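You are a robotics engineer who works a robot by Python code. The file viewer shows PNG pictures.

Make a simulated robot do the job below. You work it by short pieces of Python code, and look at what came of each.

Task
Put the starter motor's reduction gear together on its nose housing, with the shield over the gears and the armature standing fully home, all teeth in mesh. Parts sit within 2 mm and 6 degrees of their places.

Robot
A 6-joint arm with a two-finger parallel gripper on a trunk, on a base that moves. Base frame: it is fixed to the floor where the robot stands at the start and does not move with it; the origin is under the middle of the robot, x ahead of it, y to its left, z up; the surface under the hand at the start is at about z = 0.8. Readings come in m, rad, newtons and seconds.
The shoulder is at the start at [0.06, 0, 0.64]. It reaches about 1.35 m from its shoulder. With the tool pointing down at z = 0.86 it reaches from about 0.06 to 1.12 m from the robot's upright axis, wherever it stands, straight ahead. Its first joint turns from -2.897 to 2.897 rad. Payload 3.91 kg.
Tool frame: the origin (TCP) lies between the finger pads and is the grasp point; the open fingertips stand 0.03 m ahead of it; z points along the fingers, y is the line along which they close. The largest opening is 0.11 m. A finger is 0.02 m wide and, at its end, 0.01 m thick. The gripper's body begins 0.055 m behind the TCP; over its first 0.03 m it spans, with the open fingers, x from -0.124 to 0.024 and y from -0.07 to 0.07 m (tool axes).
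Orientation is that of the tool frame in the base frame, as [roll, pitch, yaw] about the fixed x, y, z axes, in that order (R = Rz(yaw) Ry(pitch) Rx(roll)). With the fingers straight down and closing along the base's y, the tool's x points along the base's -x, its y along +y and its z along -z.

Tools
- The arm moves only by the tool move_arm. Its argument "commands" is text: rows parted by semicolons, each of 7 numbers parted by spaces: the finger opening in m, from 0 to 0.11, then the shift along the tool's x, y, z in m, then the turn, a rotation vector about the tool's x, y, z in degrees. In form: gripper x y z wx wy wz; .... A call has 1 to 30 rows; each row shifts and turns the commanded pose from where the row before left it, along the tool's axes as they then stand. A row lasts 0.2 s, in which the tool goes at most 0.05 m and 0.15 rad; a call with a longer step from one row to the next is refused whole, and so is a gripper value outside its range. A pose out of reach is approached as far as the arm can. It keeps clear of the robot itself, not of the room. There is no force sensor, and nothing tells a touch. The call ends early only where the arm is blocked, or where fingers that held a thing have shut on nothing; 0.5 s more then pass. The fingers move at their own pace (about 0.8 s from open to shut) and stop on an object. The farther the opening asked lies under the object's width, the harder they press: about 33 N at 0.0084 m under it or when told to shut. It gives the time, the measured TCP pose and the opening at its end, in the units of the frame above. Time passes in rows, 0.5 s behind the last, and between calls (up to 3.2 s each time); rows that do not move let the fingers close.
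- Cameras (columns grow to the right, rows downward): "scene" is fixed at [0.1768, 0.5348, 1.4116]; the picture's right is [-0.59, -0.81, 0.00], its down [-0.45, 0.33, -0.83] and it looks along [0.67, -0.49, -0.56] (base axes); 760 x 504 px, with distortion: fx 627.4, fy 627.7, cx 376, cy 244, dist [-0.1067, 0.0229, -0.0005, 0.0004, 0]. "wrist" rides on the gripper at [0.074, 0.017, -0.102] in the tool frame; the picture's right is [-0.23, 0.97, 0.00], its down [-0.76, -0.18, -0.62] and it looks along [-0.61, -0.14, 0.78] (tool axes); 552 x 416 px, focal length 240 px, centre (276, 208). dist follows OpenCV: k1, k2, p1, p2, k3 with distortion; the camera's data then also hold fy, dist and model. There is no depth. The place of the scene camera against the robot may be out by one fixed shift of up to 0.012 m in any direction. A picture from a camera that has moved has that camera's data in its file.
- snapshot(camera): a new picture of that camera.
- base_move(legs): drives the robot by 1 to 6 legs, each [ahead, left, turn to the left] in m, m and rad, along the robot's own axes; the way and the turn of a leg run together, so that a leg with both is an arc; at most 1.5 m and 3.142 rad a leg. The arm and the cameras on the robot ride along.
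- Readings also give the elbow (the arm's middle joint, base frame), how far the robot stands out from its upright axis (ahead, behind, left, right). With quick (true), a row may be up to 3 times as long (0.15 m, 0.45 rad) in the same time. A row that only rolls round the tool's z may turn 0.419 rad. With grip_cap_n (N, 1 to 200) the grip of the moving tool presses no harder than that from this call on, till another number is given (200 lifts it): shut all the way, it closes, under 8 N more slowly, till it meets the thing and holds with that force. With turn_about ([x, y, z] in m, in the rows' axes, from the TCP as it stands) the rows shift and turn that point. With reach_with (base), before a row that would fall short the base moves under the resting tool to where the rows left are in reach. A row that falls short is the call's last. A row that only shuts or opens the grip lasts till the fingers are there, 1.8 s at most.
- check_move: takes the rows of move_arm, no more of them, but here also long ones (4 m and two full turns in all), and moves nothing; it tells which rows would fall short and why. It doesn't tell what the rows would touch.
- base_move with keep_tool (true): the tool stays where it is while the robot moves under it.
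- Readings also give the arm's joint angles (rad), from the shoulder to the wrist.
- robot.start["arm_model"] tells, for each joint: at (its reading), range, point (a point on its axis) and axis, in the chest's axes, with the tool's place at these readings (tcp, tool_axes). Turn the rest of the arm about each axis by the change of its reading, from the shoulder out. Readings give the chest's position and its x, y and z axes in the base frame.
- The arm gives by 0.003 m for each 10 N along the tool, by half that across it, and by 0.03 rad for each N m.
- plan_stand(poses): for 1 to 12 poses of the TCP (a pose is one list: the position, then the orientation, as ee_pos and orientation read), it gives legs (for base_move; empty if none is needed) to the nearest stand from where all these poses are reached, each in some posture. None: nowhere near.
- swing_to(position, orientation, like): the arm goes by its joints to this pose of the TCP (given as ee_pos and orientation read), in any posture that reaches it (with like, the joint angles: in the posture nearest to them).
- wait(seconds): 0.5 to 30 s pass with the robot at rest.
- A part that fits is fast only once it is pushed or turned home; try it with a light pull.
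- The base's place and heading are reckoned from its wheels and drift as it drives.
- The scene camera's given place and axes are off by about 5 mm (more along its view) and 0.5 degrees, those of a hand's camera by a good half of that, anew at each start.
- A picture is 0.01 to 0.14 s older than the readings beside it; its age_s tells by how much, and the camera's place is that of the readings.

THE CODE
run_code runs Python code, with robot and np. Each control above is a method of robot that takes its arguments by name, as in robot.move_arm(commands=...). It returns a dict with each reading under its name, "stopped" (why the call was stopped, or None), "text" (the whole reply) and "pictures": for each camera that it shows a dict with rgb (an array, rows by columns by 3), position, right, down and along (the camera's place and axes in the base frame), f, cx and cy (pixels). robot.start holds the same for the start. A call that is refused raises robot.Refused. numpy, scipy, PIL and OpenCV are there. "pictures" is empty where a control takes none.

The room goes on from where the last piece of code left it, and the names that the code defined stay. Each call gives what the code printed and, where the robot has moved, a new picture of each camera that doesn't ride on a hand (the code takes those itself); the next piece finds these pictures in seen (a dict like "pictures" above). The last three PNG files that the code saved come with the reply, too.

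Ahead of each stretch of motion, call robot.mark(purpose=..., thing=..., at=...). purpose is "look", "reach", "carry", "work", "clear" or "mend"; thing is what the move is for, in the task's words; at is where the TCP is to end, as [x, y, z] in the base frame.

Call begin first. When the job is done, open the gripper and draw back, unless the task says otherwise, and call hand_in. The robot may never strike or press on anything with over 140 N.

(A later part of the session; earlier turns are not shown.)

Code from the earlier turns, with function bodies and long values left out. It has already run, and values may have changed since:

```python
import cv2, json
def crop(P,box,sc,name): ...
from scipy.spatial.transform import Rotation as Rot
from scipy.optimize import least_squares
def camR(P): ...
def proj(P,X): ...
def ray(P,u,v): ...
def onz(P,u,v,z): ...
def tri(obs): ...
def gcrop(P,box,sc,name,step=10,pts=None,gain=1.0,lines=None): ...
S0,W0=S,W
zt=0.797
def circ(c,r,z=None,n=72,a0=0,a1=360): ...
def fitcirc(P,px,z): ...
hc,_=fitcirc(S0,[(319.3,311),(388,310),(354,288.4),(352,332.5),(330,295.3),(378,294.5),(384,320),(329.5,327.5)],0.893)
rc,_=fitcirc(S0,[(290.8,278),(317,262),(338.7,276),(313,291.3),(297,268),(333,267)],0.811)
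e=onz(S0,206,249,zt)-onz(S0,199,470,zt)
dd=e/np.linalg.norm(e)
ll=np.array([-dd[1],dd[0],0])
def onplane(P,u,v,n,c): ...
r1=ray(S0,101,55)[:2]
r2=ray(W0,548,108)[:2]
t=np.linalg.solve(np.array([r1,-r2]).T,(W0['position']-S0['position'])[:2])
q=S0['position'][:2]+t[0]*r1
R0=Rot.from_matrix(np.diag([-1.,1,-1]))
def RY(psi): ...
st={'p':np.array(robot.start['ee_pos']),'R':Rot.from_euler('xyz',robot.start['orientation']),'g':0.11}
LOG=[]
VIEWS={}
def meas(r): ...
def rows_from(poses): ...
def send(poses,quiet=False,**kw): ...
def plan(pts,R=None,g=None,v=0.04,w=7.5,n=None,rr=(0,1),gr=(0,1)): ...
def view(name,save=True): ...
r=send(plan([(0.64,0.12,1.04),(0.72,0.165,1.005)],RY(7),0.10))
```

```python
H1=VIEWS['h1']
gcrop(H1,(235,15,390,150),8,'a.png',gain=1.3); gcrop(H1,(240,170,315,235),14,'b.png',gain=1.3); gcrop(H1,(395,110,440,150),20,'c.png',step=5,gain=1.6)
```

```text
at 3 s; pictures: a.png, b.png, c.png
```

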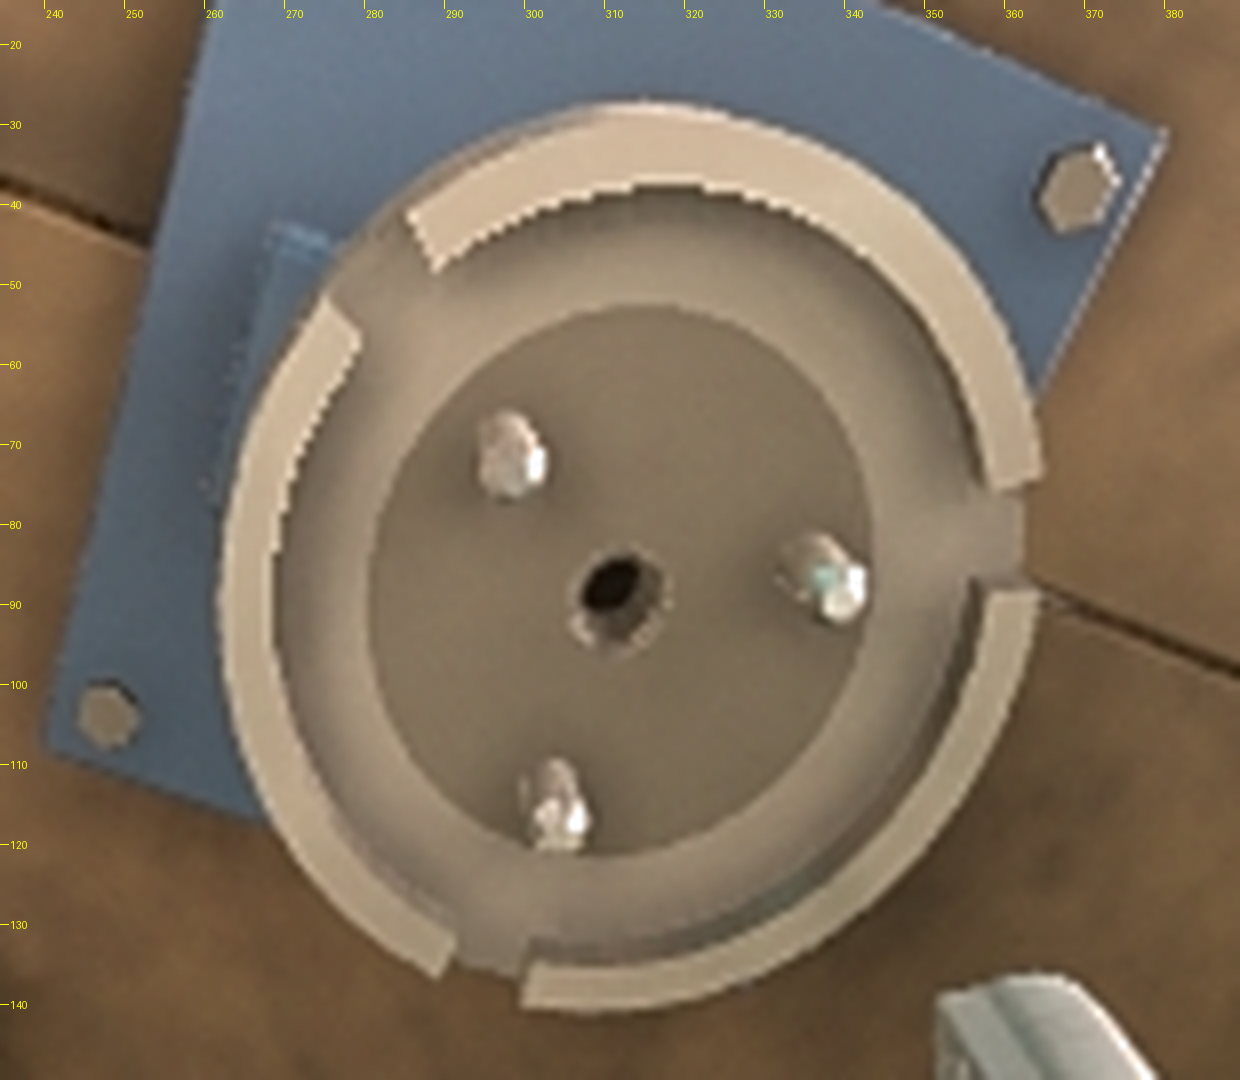

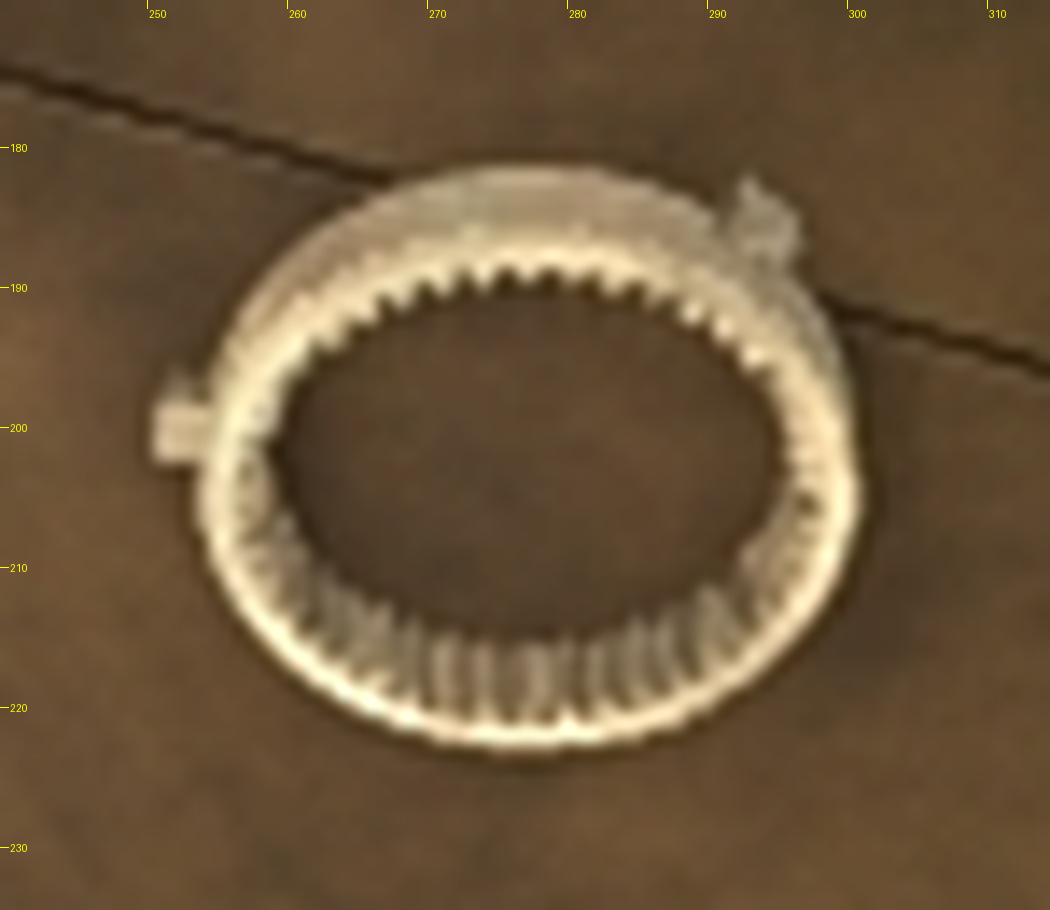

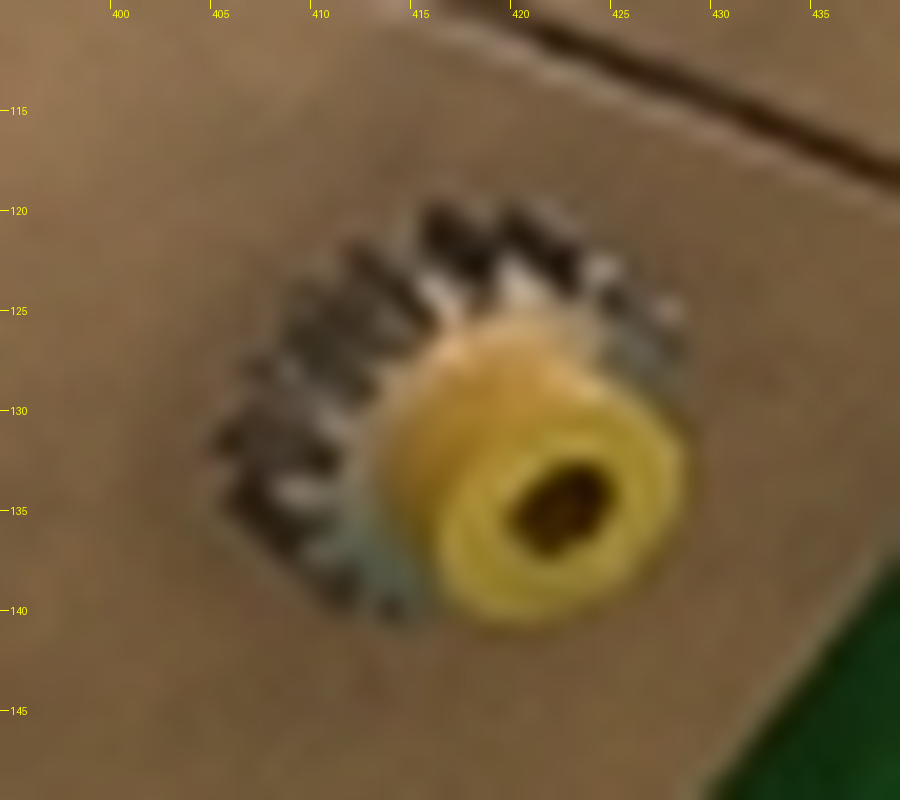

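```python
for k,P in VIEWS.items():
    print(k,P['R'].inv().apply(P['position']-P['p']), P['R'].inv().apply(camR(P)))
gcrop(H1,(335,125,405,185),14,'a.png',step=5); gcrop(H1,(150,160,220,220),14,'b.png',step=5); gcrop(H1['scene'],(305,165,425,270),9,'c.png',step=5)
```

```text
start [ 0.0741  0.0172 -0.1015] [[-0.2281  0.9736  0.0004]
 [-0.7612 -0.1781 -0.6235]
 [-0.6071 -0.1426  0.7817]]
h1 [ 0.0735  0.0151 -0.1022] [[-0.226   0.9741  0.0006]
 [-0.7613 -0.1763 -0.624 ]
 [-0.6078 -0.1414  0.7815]]
at 3 s; pictures: a.png, b.png, c.png
```

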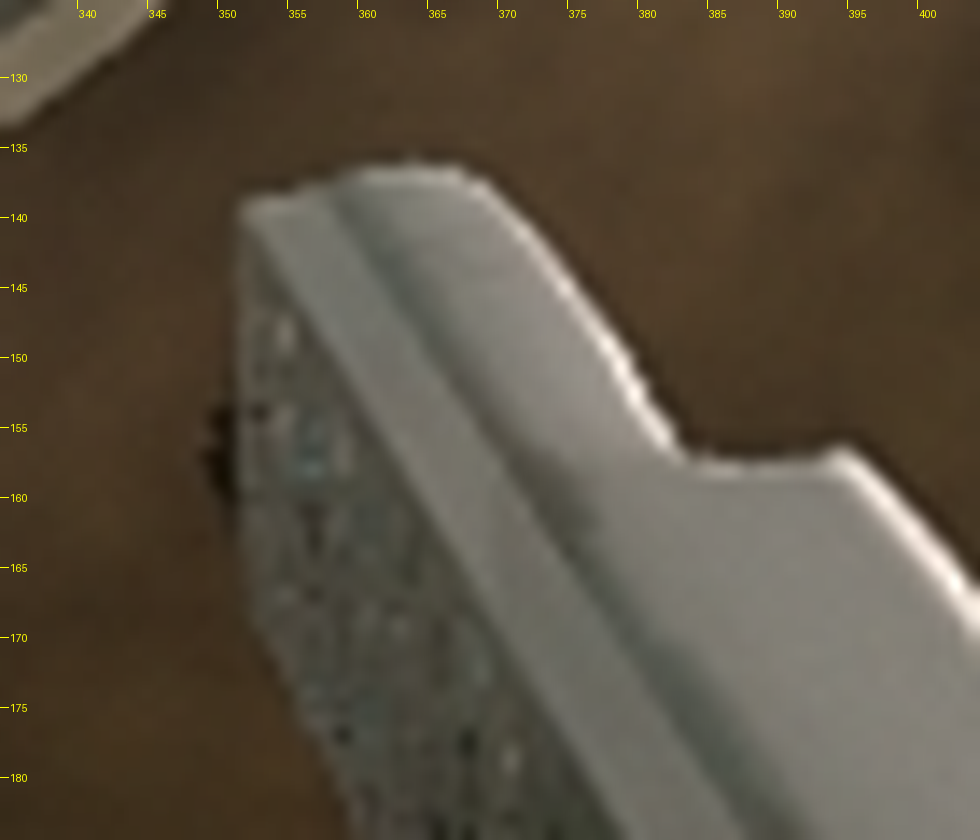

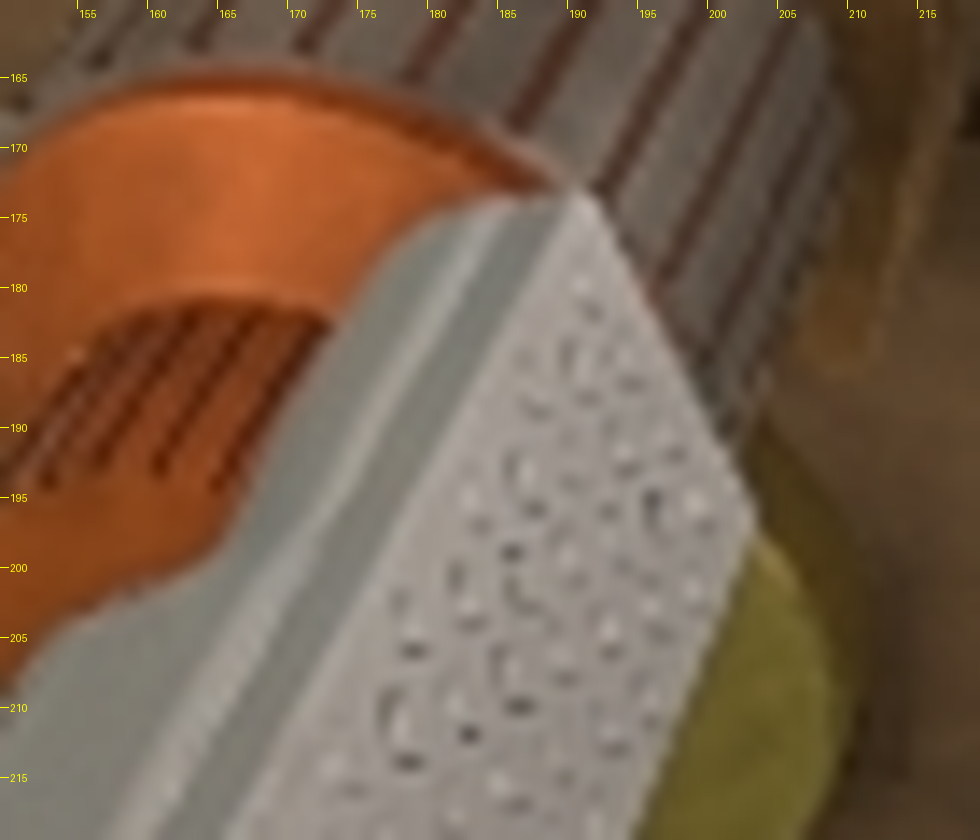

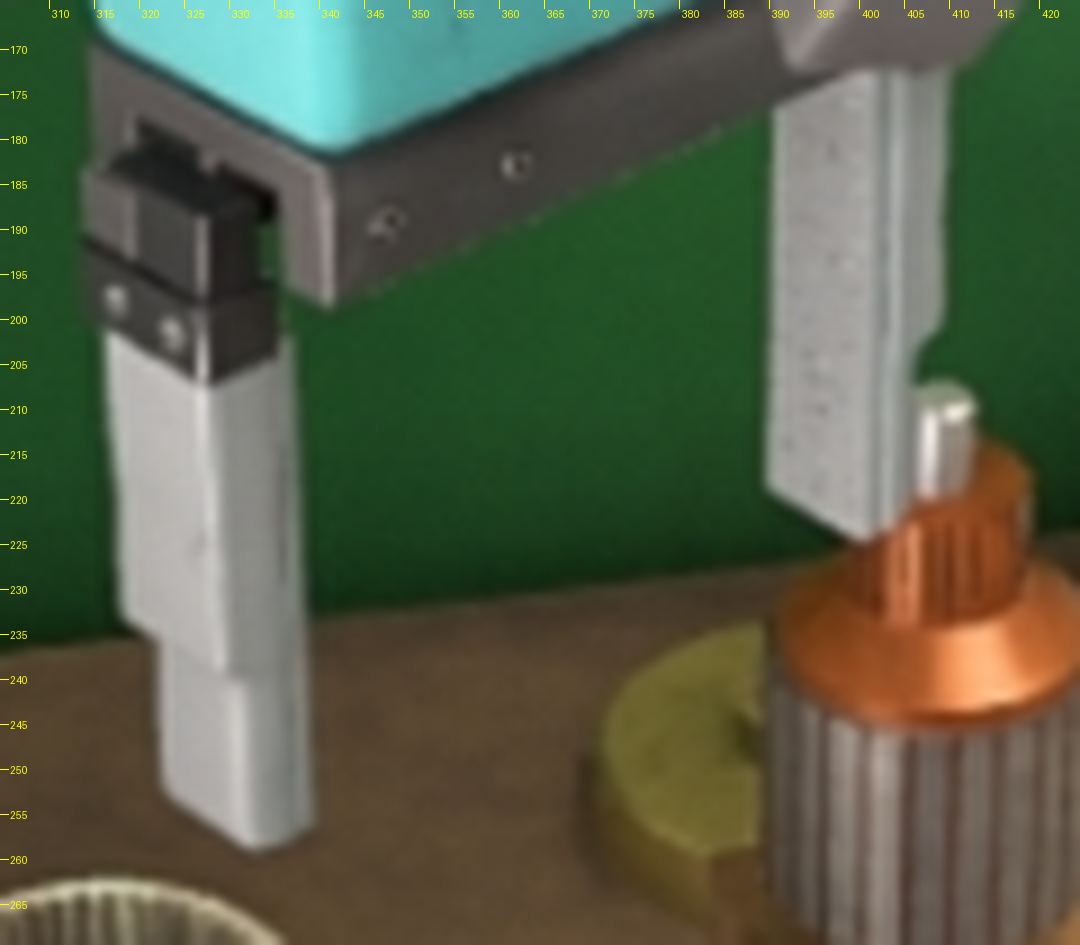

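```python
print(H1['position'])
for i in range(4):
    r=robot.snapshot(camera='wrist'); P=r['pictures']['wrist']
    sh=cv2.phaseCorrelate(P['rgb'][10:138,240:368].mean(2),H1['rgb'][10:138,240:368].mean(2))
    print(r.keys(),P['position'],P['right'],P['along'],P['age_s'],sh,np.abs(P['rgb'].astype(float)-H1['rgb']).mean())
r=robot.check_move(commands='0.1 0 0 0 0 0 0'); print(r.keys())
```

```text
[0.6444 0.1716 1.1078]
dict_keys(['stopped', 'text', 'taken', 'pictures']) [0.6444 0.1716 1.1078] [0.1092 0.994  0.001 ] [ 0.6201 -0.0673 -0.7817] 0.032 ((-0.014605267504222752, 0.02848371751481693), 0.9916507959101949) 1.1824397296544036
dict_keys(['stopped', 'text', 'taken', 'pictures']) [0.6444 0.1716 1.1078] [0.1092 0.994  0.001 ] [ 0.6201 -0.0673 -0.7817] 0.032 ((-0.00735716565172595, 0.02158637383255524), 0.9920187829672678) 5.566542700204385
dict_keys(['stopped', 'text', 'taken', 'pictures']) [0.6444 0.1716 1.1078] [0.1092 0.994  0.001 ] [ 0.6201 -0.0673 -0.7817] 0.032 ((-0.021357877424819094, 0.02161007809466753), 0.9902766892440916) 5.302965904868079
dict_keys(['stopped', 'text', 'taken', 'pictures']) [0.6444 0.1716 1.1078] [0.1092 0.994  0.001 ] [ 0.6201 -0.0673 -0.7817] 0.032 ((-0.005134626000753428, 0.014371017822277565), 0.9924910970907052) 3.515363712374582
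dict_keys(['stopped', 'text', 'every row is in reach', 'pictures'])
at 3 s; pictures: scene
```

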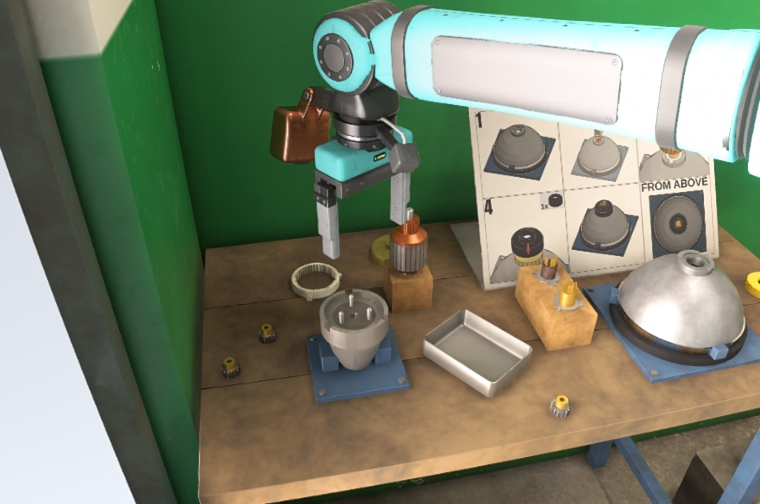

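```python
P=VIEWS['start']; CT=P['R'].inv().apply(P['position']-P['p']); CR=P['R'].inv()*Rot.from_matrix(camR(P).T)
def toolpose(P):
    R=Rot.from_matrix(camR(P).T)*CR.inv(); return P['position']-R.apply(CT),R
def view(name,save=True,n=4):
    ims=[]
    for i in range(n+1):
        P=dict(robot.snapshot(camera='wrist')['pictures']['wrist']); ims.append((P['position'].copy(),P['rgb'].astype(float)))
    P['rgb']=np.mean([a for q,a in ims[1:] if np.abs(q-P['position']).max()<1e-6],0).round().astype(np.uint8)
    P['p'],P['R']=toolpose(P); P['g']=LOG[-1][4]; P['cp'],P['cR']=st['p'].copy(),st['R']
    sc=[robot.snapshot(camera='scene')['pictures']['scene'] for i in range(3)]
    P['scene']=dict(sc[-1]); P['scene']['rgb']=np.mean([a['rgb'] for a in sc],0).round().astype(np.uint8)
    VIEWS[name]=P
    print(name,'settled',P['p'],'err mm',np.round((P['p']-st['p'])*1000,1),'rot',np.round((P['R']*st['R'].inv()).as_rotvec(degrees=True),2),'steady',sum(np.abs(q-P['position']).max()<1e-6 for q,a in ims))
    if save: gcrop(P,(0,0,552,300),2.5,'w.png',step=50)
    return P
H1['p'],H1['R']=toolpose(H1); print(H1['p'],(H1['R']*H1['cR'].inv()).as_rotvec(degrees=True))
def T2W(P,X): return P['p']+P['R'].apply(X)
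g=0.0501
F=np.array([[.01,g,.03],[-.01,g,.03],[.01,-g,.03],[-.01,-g,.03]])
print(proj(H1,T2W(H1,F))); print(proj(S0,T2W(H1,F)))
gcrop(W0,(345,120,415,180),14,'a.png',step=5); gcrop(W0,(145,165,215,225),14,'b.png',step=5); gcrop(W0,(350,55,485,150),8,'c.png',step=5)
```

```text
[0.7201 0.1636 1.0063] [ 0.0808 -0.0175 -0.0823]
[[357.6999 139.6583]
 [358.378  169.6731]
 [195.5126 174.367 ]
 [208.1793 199.1805]]
[[334.1707 254.8196]
 [323.6727 247.9063]
 [393.7252 224.3642]
 [383.0583 218.3724]]
at 3 s; pictures: a.png, b.png, c.png
```

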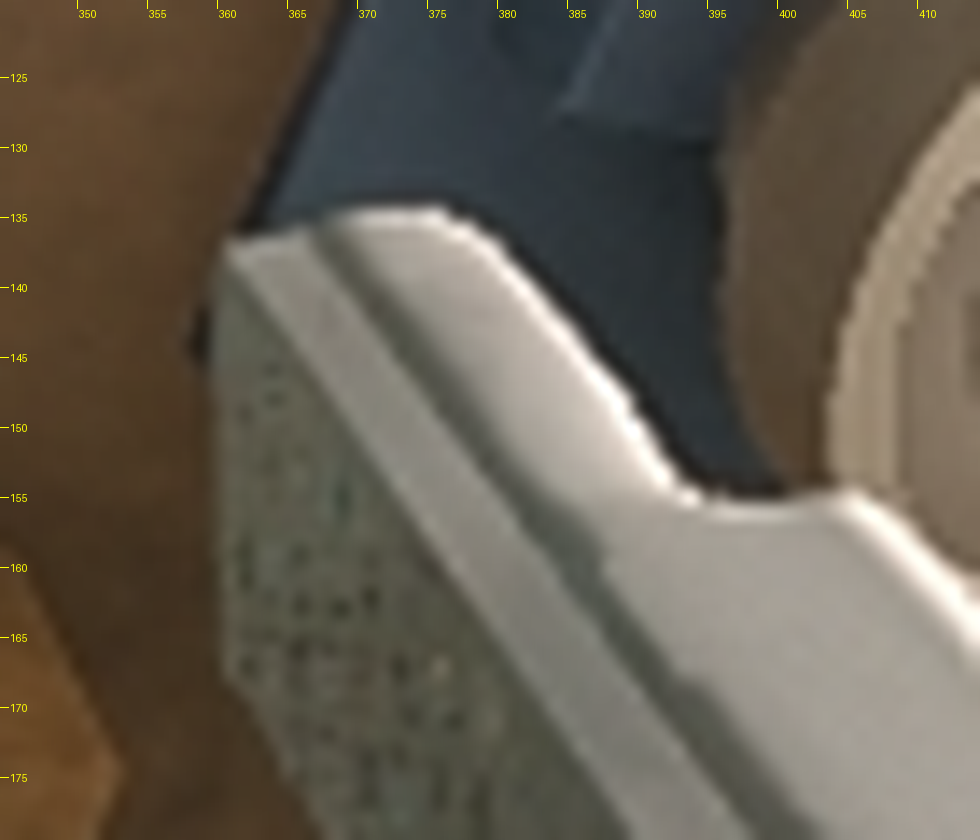

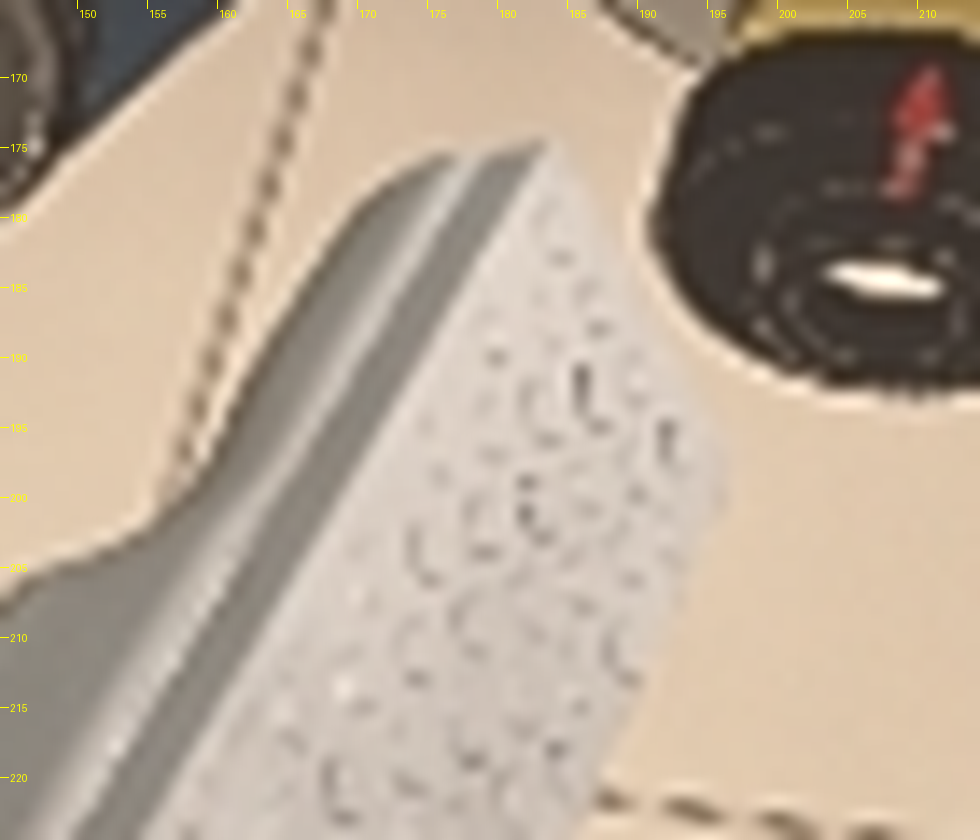

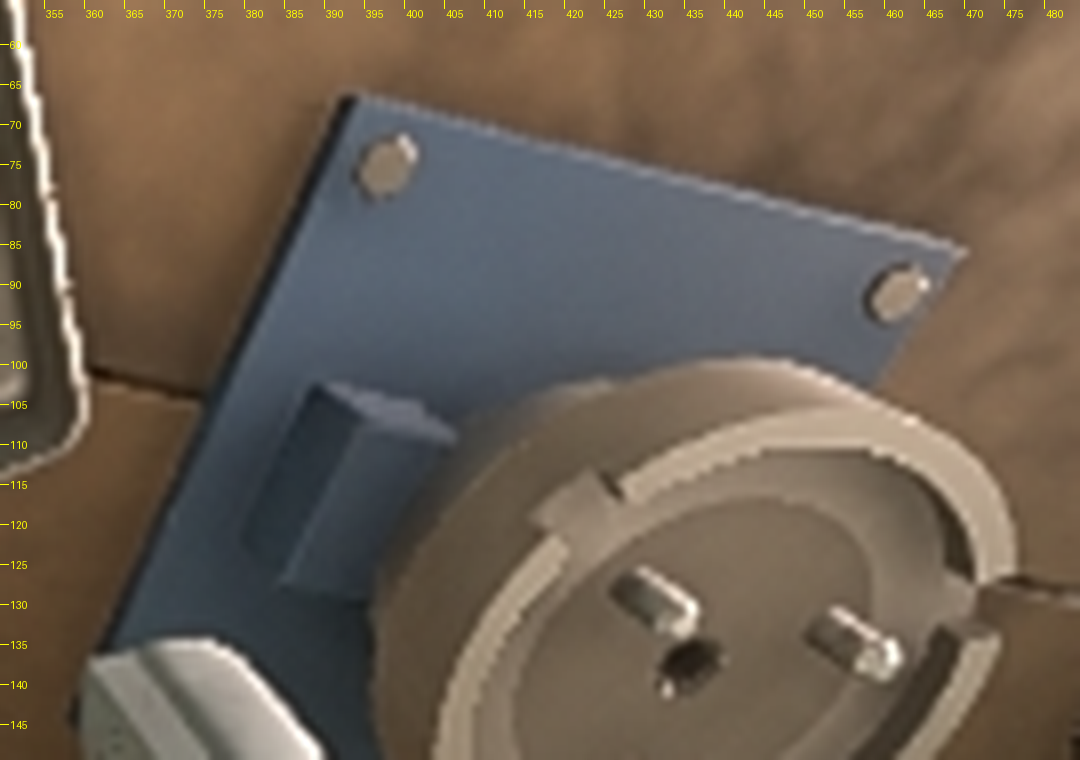

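```python
from scipy.ndimage import map_coordinates, gaussian_filter1d
PAR={}; PRI={}; OBS=[]
def par(n,v,s=None):
    PAR[n]=np.atleast_1d(np.array(v,float)).copy()
    if s is not None: PRI[n]=(PAR[n].copy(),np.array(s,float))
par('wt',[0,0,0],0.003); par('wr',[0,0,0],0.005); par('stt',[0,0,0],0.009); par('sr',[0,0,0],0.009)
par('fing',[0.0098,0,0.03],[0.0004,0.0004,0.0004])
def tpose(name,A=None):
    A=A or PAR; P=VIEWS[name]; e=A.get('e_'+name,np.zeros(6))
    return P['p']+e[:3],Rot.from_rotvec(e[3:])*P['R']
def cam(name,A=None):
    A=A or PAR
    if '_c' in A and name in A['_c']: return A['_c'][name]
    if name=='S' or name.startswith('S:'):
        M=(Rot.from_matrix(camR(S0).T)*Rot.from_rotvec(A['sr'])).as_matrix().T
        Q=dict(S0); Q.update(position=S0['position']+A['stt'],right=M[0],down=M[1],along=M[2])
        if name!='S': Q['rgb']=VIEWS[name[2:]]['scene']['rgb']
    else:
        if name.startswith('T:'): p,R=np.zeros(3),Rot.identity(); P=VIEWS[name[2:]]
        else: p,R=tpose(name,A); P=VIEWS[name]
        M=(R*CR*Rot.from_rotvec(A['wr'])).as_matrix().T
        Q=dict(rgb=P['rgb'],f=P['f'],cx=275.5,cy=207.5,position=p+R.apply(CT+A['wt']),right=M[0],down=M[1],along=M[2],p=p,R=R)
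    if '_c' in A: A['_c'][name]=Q
    return Q
def useview(n): par('e_'+n,np.zeros(6),[.0003]*3+[.0008]*3)
def addpt(name,obs,s=0.5):
    if name not in PAR: par(name,tri([(cam(v),*px) for v,px in obs.items()])[0])
    for v,px in obs.items(): OBS.append((name+'@'+v,lambda A,v=v,px=px:(proj(cam(v,A),A[name])[0]-px)/s))
def addfing(v,sx,sy,px,scene=False,s=0.5):
    def f(A):
        p,R=tpose(v,A); w,o,z=A['fing']; X=p+R.apply([sx*w,sy*(VIEWS[v]['g']/2+o),z])
        return (proj(cam('S' if scene else v,A),X)[0]-px)/s
    OBS.append(('fing%d%d@%s%s'%(sx,sy,v,'S' if scene else ''),f))
def edges(Q,X,X2,rng=2.5,thr=6,pol=0):
    a=proj(Q,X); t=proj(Q,X2)-a; t/=np.linalg.norm(t,axis=1)[:,None]; n=np.stack([t[:,1],-t[:,0]],1)
    s=np.arange(-rng-1,rng+1.01,0.1); img=Q['rgb'].astype(float); out=[]; idx=[]
    U=a[:,None,:]+s[None,:,None]*n[:,None,:]
    prof=0
    for o in(-.7,0,.7):
        V=U+o*t[:,None,:]
        prof=prof+np.stack([map_coordinates(img[...,c],[V[...,1],V[...,0]],order=3,mode='nearest') for c in range(3)],-1)/3
    G=gaussian_filter1d(prof,4,axis=1,order=1)*10
    g=np.linalg.norm(G,axis=2)/1.732 if pol==0 else pol*G.mean(2)
    for i in range(len(a)):
        j=10+np.argmax(g[i,10:-10])
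        if g[i,j]>thr and 10<j<len(s)-11: out.append(a[i]+s[j]*n[i]); idx.append(i)
    return np.array(out),np.array(idx),n
EDG={}
def addcirc(tag,v,fn,arcs,rng=2.5,thr=6,s=0.4,step=4,pol=0):
    th=np.radians(np.concatenate([np.arange(a,b,step) for a,b in arcs]))
    def X(A,t):
        x,y,z,r=fn(A); return np.stack([x+r*np.cos(t),y+r*np.sin(t),z+0*t],1)
    e,idx,n=edges(cam(v),X(PAR,th),X(PAR,th+.01),rng,thr,pol)
    OBS[:]=[o for o in OBS if o[0]!=tag+'@'+v]
    if len(idx)==0: print('no edges',tag,v); return
    th=th[idx]; n=n[idx]; EDG[tag+'@'+v]=e; sg=s*max(1,np.sqrt(len(idx)/12))
    OBS.append((tag+'@'+v,lambda A:((proj(cam(v,A),X(A,th))-e)*n).sum(1)/sg))
def solve(free=None,show=True,only=None):
    names=free or list(PAR); sz=[len(PAR[n]) for n in names]; x0=np.concatenate([PAR[n] for n in names])
    obs=[o for o in OBS if only is None or any(o[0].startswith(k) for k in only)]
    def un(x):
        A=dict(PAR); i=0
        for n,k in zip(names,sz): A[n]=x[i:i+k]; i+=k
        A['_c']={}; return A
    def res(x):
        A=un(x); return np.concatenate([f(A) for _,f in obs]+[(A[n]-PRI[n][0])/PRI[n][1] for n in names if n in PRI])
    r=least_squares(res,x0,loss='soft_l1',f_scale=1.5,x_scale=0.001); A=un(r.x)
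    sd=np.sqrt(np.abs(np.diag(np.linalg.pinv(r.jac.T@r.jac)))); B=un(sd)
    for n in names:
        PAR[n]=A[n].copy()
        if show is True or (show and n in show): print(n,np.round(A[n]*1000,2),'+-',np.round(B[n]*1000,2))
    if show: print('bad:',[(k,round(float(np.sqrt(np.mean(f(A)**2))),1)) for k,f in obs if np.sqrt(np.mean(f(A)**2))>1.3])
useview('start'); useview('h1')
for sx,sy,a,b in [(1,1,(351.5,139),(359.8,136.8)),(-1,1,(352,167.5),(360.2,167)),(1,-1,(190.8,172.3),(183.6,174.2)),(-1,-1,(203.6,197),(197,199))]:
    addfing('h1',sx,sy,a); addfing('start',sx,sy,b)
addfing('h1',1,-1,(400.3,225),True); addfing('h1',-1,-1,(389.3,218.7),True)
addfing('start',1,-1,(574,170.5),True,0.8); addfing('start',-1,-1,(561.5,165),True,0.8)
addpt('bolt1',{'S':(322,391.7),'start':(461.8,91.2),'h1':(369.2,37.8)})
addpt('bolt2',{'S':(401,379.2),'start':(397.7,75.2)})
addpt('pl1',{'S':(228.7,360.7),'start':(500.3,149.5),'h1':(422.5,135)})
addpt('pl2',{'S':(265.8,326.8),'start':(449.8,173.6)})
addpt('armtop',{'S':(409.2,208.7),'start':(342.3,229)})
addpt('platec',{'start':(470.5,85.6),'h1':(380.6,30.5)})
addpt('hole',{'S':(353.7,314.6),'start':(435.7,137.7),'h1':(311.7,89.3)})
addpt('nc1',{'S':(329.3,327.2),'start':(476.5,126.3),'h1':(364.9,74)},0.7)
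addpt('nc2',{'S':(344.3,289.6),'start':(423,169),'h1':(299.4,140.3)},0.7)
solve()
```

```text
wt [ 0.63  3.53 -0.7 ] +- [0.72 0.56 1.07]
wr [-10.02  -0.9   -0.47] +- [4.55 2.92 2.04]
stt [18.3  -4.6  -7.74] +- [4.41 4.88 4.7 ]
sr [-2.91 -1.46  5.77] +- [6.65 6.78 2.78]
fing [ 9.92 -0.03 30.  ] +- [0.14 0.35 0.4 ]
e_start [ 0.14 -0.13  0.08 -0.12 -0.35 -0.46] +- [0.31 0.31 0.3  0.78 0.83 0.86]
e_h1 [-0.15  0.13 -0.07  0.09  0.2   0.21] +- [0.32 0.31 0.3  0.79 0.81 0.81]
bolt1 [673.57 268.09 809.06] +- [1.21 0.83 1.98]
bolt2 [630.62 175.42 809.68] +- [1.26 0.82 1.9 ]
pl1 [779.91 343.55 821.66] +- [1.61 1.18 2.25]
pl2 [809.52 272.91 822.02] +- [1.91 1.09 2.3 ]
armtop [763.36  60.26 957.74] +- [1.47 0.71 1.49]
platec [668.82 279.01 808.34] +- [1.26 1.34 3.02]
hole [697.45 200.36 885.  ] +- [0.96 0.59 1.53]
nc1 [688.85 242.09 892.62] +- [0.99 0.75 1.66]
nc2 [738.58 187.13 892.59] +- [1.25 0.69 1.79]
bad: []
at 3 s; pictures: none, as the robot has not moved
```

```python
par('H',[0.6975,0.2003]); par('Hrim',[0.8926,0.0428,0.0368]); par('Hdisc',[0.885,0.027])
fo=lambda A:(*A['H'],A['Hrim'][0],A['Hrim'][1]); fi=lambda A:(*A['H'],A['Hrim'][0],A['Hrim'][2]); fd=lambda A:(*A['H'],*A['Hdisc'])
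print(fitcirc(cam('h1'),[(253.4,205),(301,204),(277,223),(277,186.5)],0.814), fitcirc(cam('S'),[(290.8,278),(317,262),(338.7,276),(313,291.3),(297,268),(333,267)],0.814))
def show(v,fns,box,sc,name,gain=1.3,extra=None):
    Q=cam(v); pts=[]
    for fn in fns:
        x,y,z,r=fn(PAR); pts+=list(proj(Q,circ((x,y,z),r,n=61)))
    if extra is not None: pts+=list(proj(Q,extra))
    gcrop(Q,box,sc,name,pts=pts,gain=gain)
for it in range(2):
    addcirc('Ho','h1',fo,[(-14,84),(106,160),(230,324)]); addcirc('Hi','h1',fi,[(-14,84),(106,204),(226,324)],rng=2); addcirc('Hd','h1',fd,[(-5,80),(110,320)],thr=3,step=6)
    addcirc('Ho','start',fo,[(-14,84),(106,150),(180,204),(226,290)],rng=2); addcirc('Hi','start',fi,[(-14,84),(106,204),(226,290)],rng=1.5); addcirc('Hd','start',fd,[(5,70),(110,320)],thr=3,step=6,rng=2)
    addcirc('Ho','S',fo,[(-14,60),(250,324)],rng=2); addcirc('Hd','S',fd,[(-5,80),(230,320)],thr=2,step=6,rng=2)
    solve(show=(it==1))
show('h1',[fo,fi,fd],(235,15,390,150),8,'a.png'); show('S',[fo,fi,fd],(280,250,400,350),10,'b.png')
```

```text
(array([0.8785, 0.152 , 0.0371]), np.float64(0.0003744660255464369)) (array([0.8768, 0.1525, 0.037 ]), np.float64(0.0007424722916437379))
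wt [ 0.43  3.86 -1.72] +- [0.66 0.48 1.01]
wr [-6.06 -3.1  -0.62] +- [3.63 2.4  1.88]
stt [18.37 -3.27 -6.04] +- [4.28 4.62 4.36]
sr [-4.92 -0.13  3.74] +- [6.3  6.42 2.52]
fing [ 9.95  0.23 30.02] +- [0.15 0.35 0.4 ]
e_start [ 0.29 -0.13  0.12 -0.06 -0.4  -0.6 ] +- [0.36 0.31 0.3  0.77 0.84 0.9 ]
e_h1 [-0.31  0.13 -0.11  0.05  0.3   0.2 ] +- [0.37 0.31 0.3  0.78 0.82 0.8 ]
bolt1 [672.68 268.42 808.44] +- [1.1  0.78 1.88]
bolt2 [629.79 175.64 809.2 ] +- [1.08 0.73 1.82]
pl1 [779.59 344.05 820.43] +- [1.5  1.08 2.06]
pl2 [809.36 273.2  820.66] +- [1.75 0.99 2.11]
armtop [763.46  60.17 957.06] +- [1.44 0.68 1.49]
platec [667.8  279.02 808.5 ] +- [1.15 1.33 2.88]
hole [696.94 200.54 884.44] +- [0.93 0.55 1.5 ]
nc1 [688.36 242.45 892.09] +- [0.97 0.72 1.63]
nc2 [738.32 187.23 891.82] +- [1.22 0.65 1.74]
H [697.5  200.69] +- [0.84 0.45]
Hrim [892.08  42.9   37.32] +- [1.27 0.17 0.15]
Hdisc [883.81  27.26] +- [1.29 0.12]
bad: []
at 3 s; pictures: a.png, b.png
```

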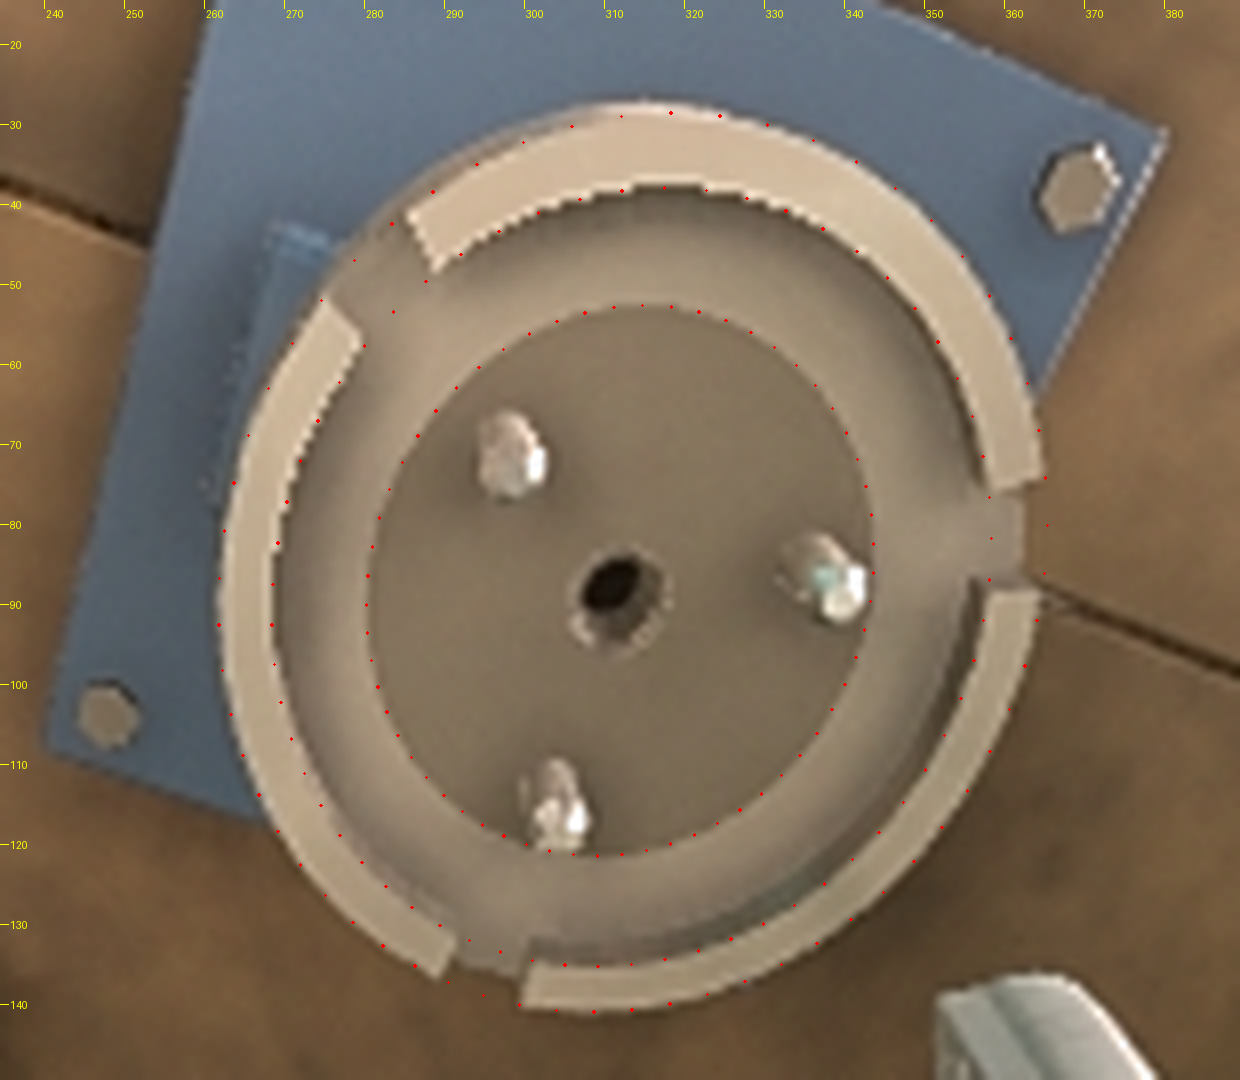

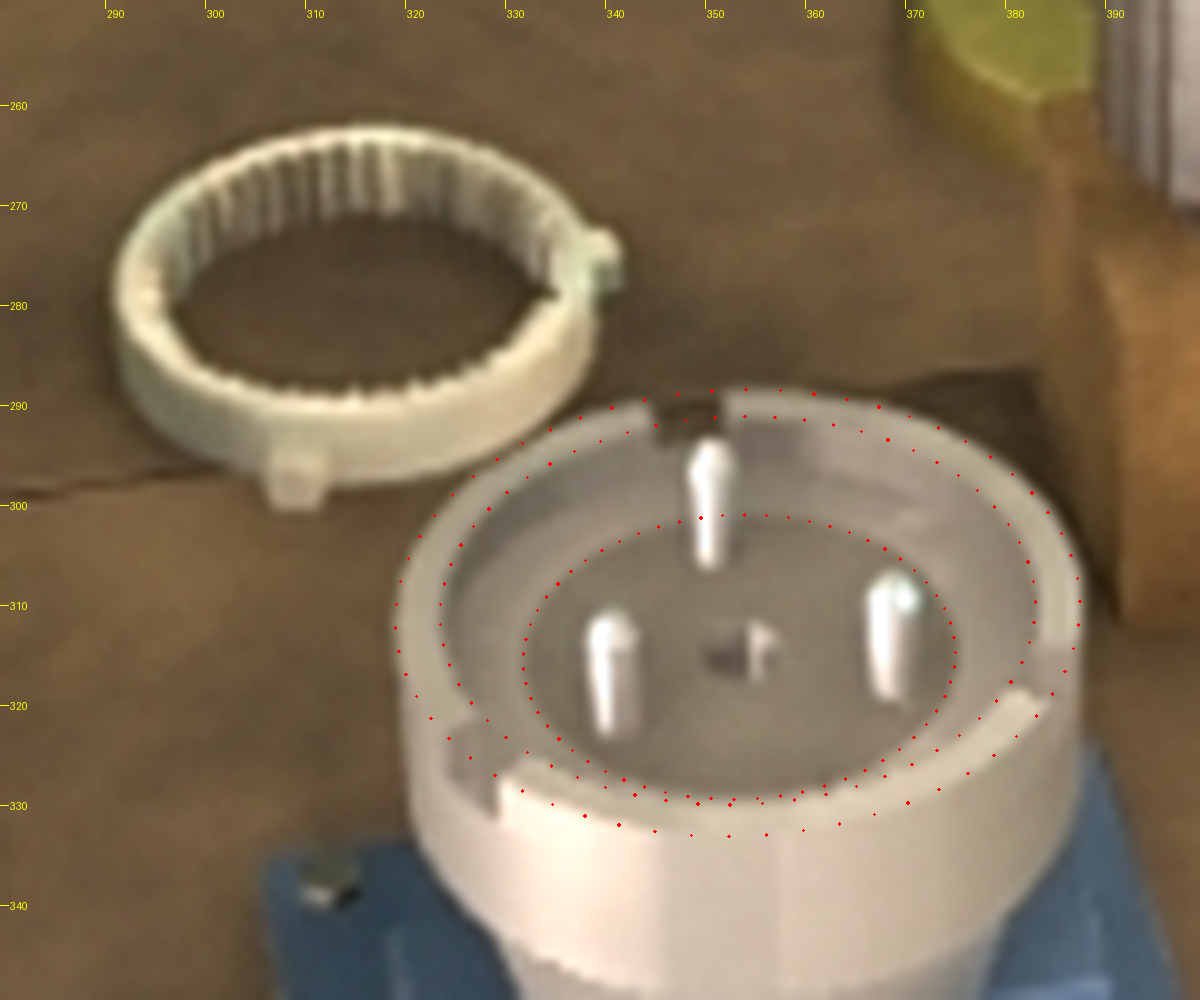

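```python
for v,p in [('S',(206,249)),('S',(450,224)),('h1',(235,249)),('h1',(545,5)),('h1',(415,170))]:
    q=onz(cam(v),*p,0.798); print(v,q@dd,q@ll)
print(fitcirc(cam('h1'),[(253.4,205),(301,204),(277,223),(277,186.5)],0.812))
r=send(plan([(0.83,0.155,0.97),(0.877,0.152,0.872)],RY(14),0.09))
V=view('r1')
```

```text
S 0.8646078194152197 0.6772071947713044
S 0.8552772988012457 0.24795029294285809
h1 0.8727207911589293 0.4656515536025354
h1 0.4198316639217655 0.6794721678665518
h1 0.6161328779398245 0.6809961957362134
(array([0.8788, 0.1515, 0.0373]), np.float64(0.0004409242865440824))
t 4.7 cmd [0.877 0.152 0.872] meas [0.8761 0.1516 0.8746] err mm [-0.9 -0.4  2.6] rot [-0.02  0.23 -0.16] g 0.091 stopped None
r1 settled [0.8778 0.1513 0.8753] err mm [ 0.8 -0.7  3.3] rot [-0.    0.21 -0.08] steady 5
at 5 s; pictures: scene, w.png
```

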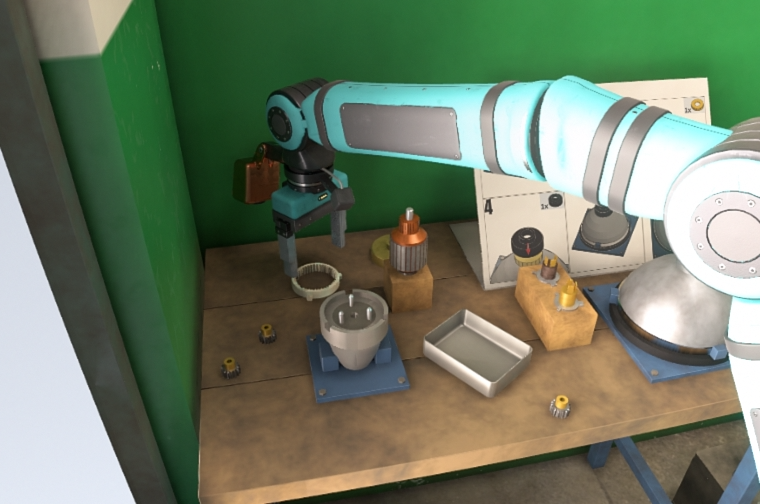

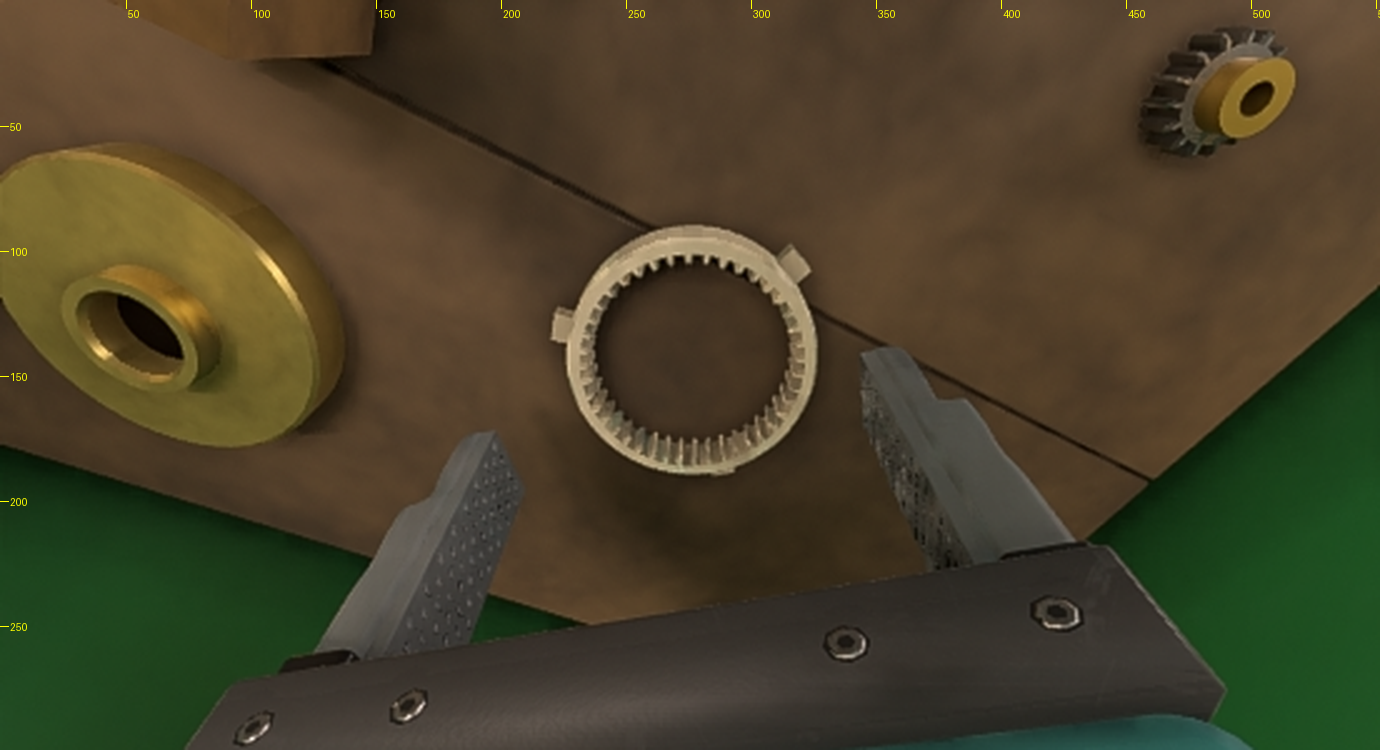

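```python
R1=VIEWS['r1']; print(r['text'])
gcrop(R1,(212,80,335,198),9,'a.png',step=5,gain=1.2); gcrop(R1,(445,2,530,72),14,'b.png',step=5,gain=1.7); gcrop(R1,(0,48,150,188),8,'c.png',gain=1.3)
```

```text
clock: 4.7
ee_pos: [0.8761, 0.1516, 0.8746]
orientation: [3.141, -0.004, -2.9]
gripper_width: 0.091
joint angles: [-0.185, 0.417, 0.0, 1.381, 0.0, 1.342, -0.058]
elbow: [0.3357, 0.0528, 1.1614]
joints allow a turn about the tool's z of: [2.967, -2.793]
robot x, y, heading: [0.003, 0.005, -0.001]
stands out: [1.004, 0.304, 0.305, 0.305]
chest position: [0.0624, 0.0007, 0.6394]
chest axes: [[1.0, 0.0, -0.0051], [0.0, 1.0, -0.0008], [0.0051, 0.0008, 1.0]]
at 5 s; pictures: a.png, b.png, c.png
```

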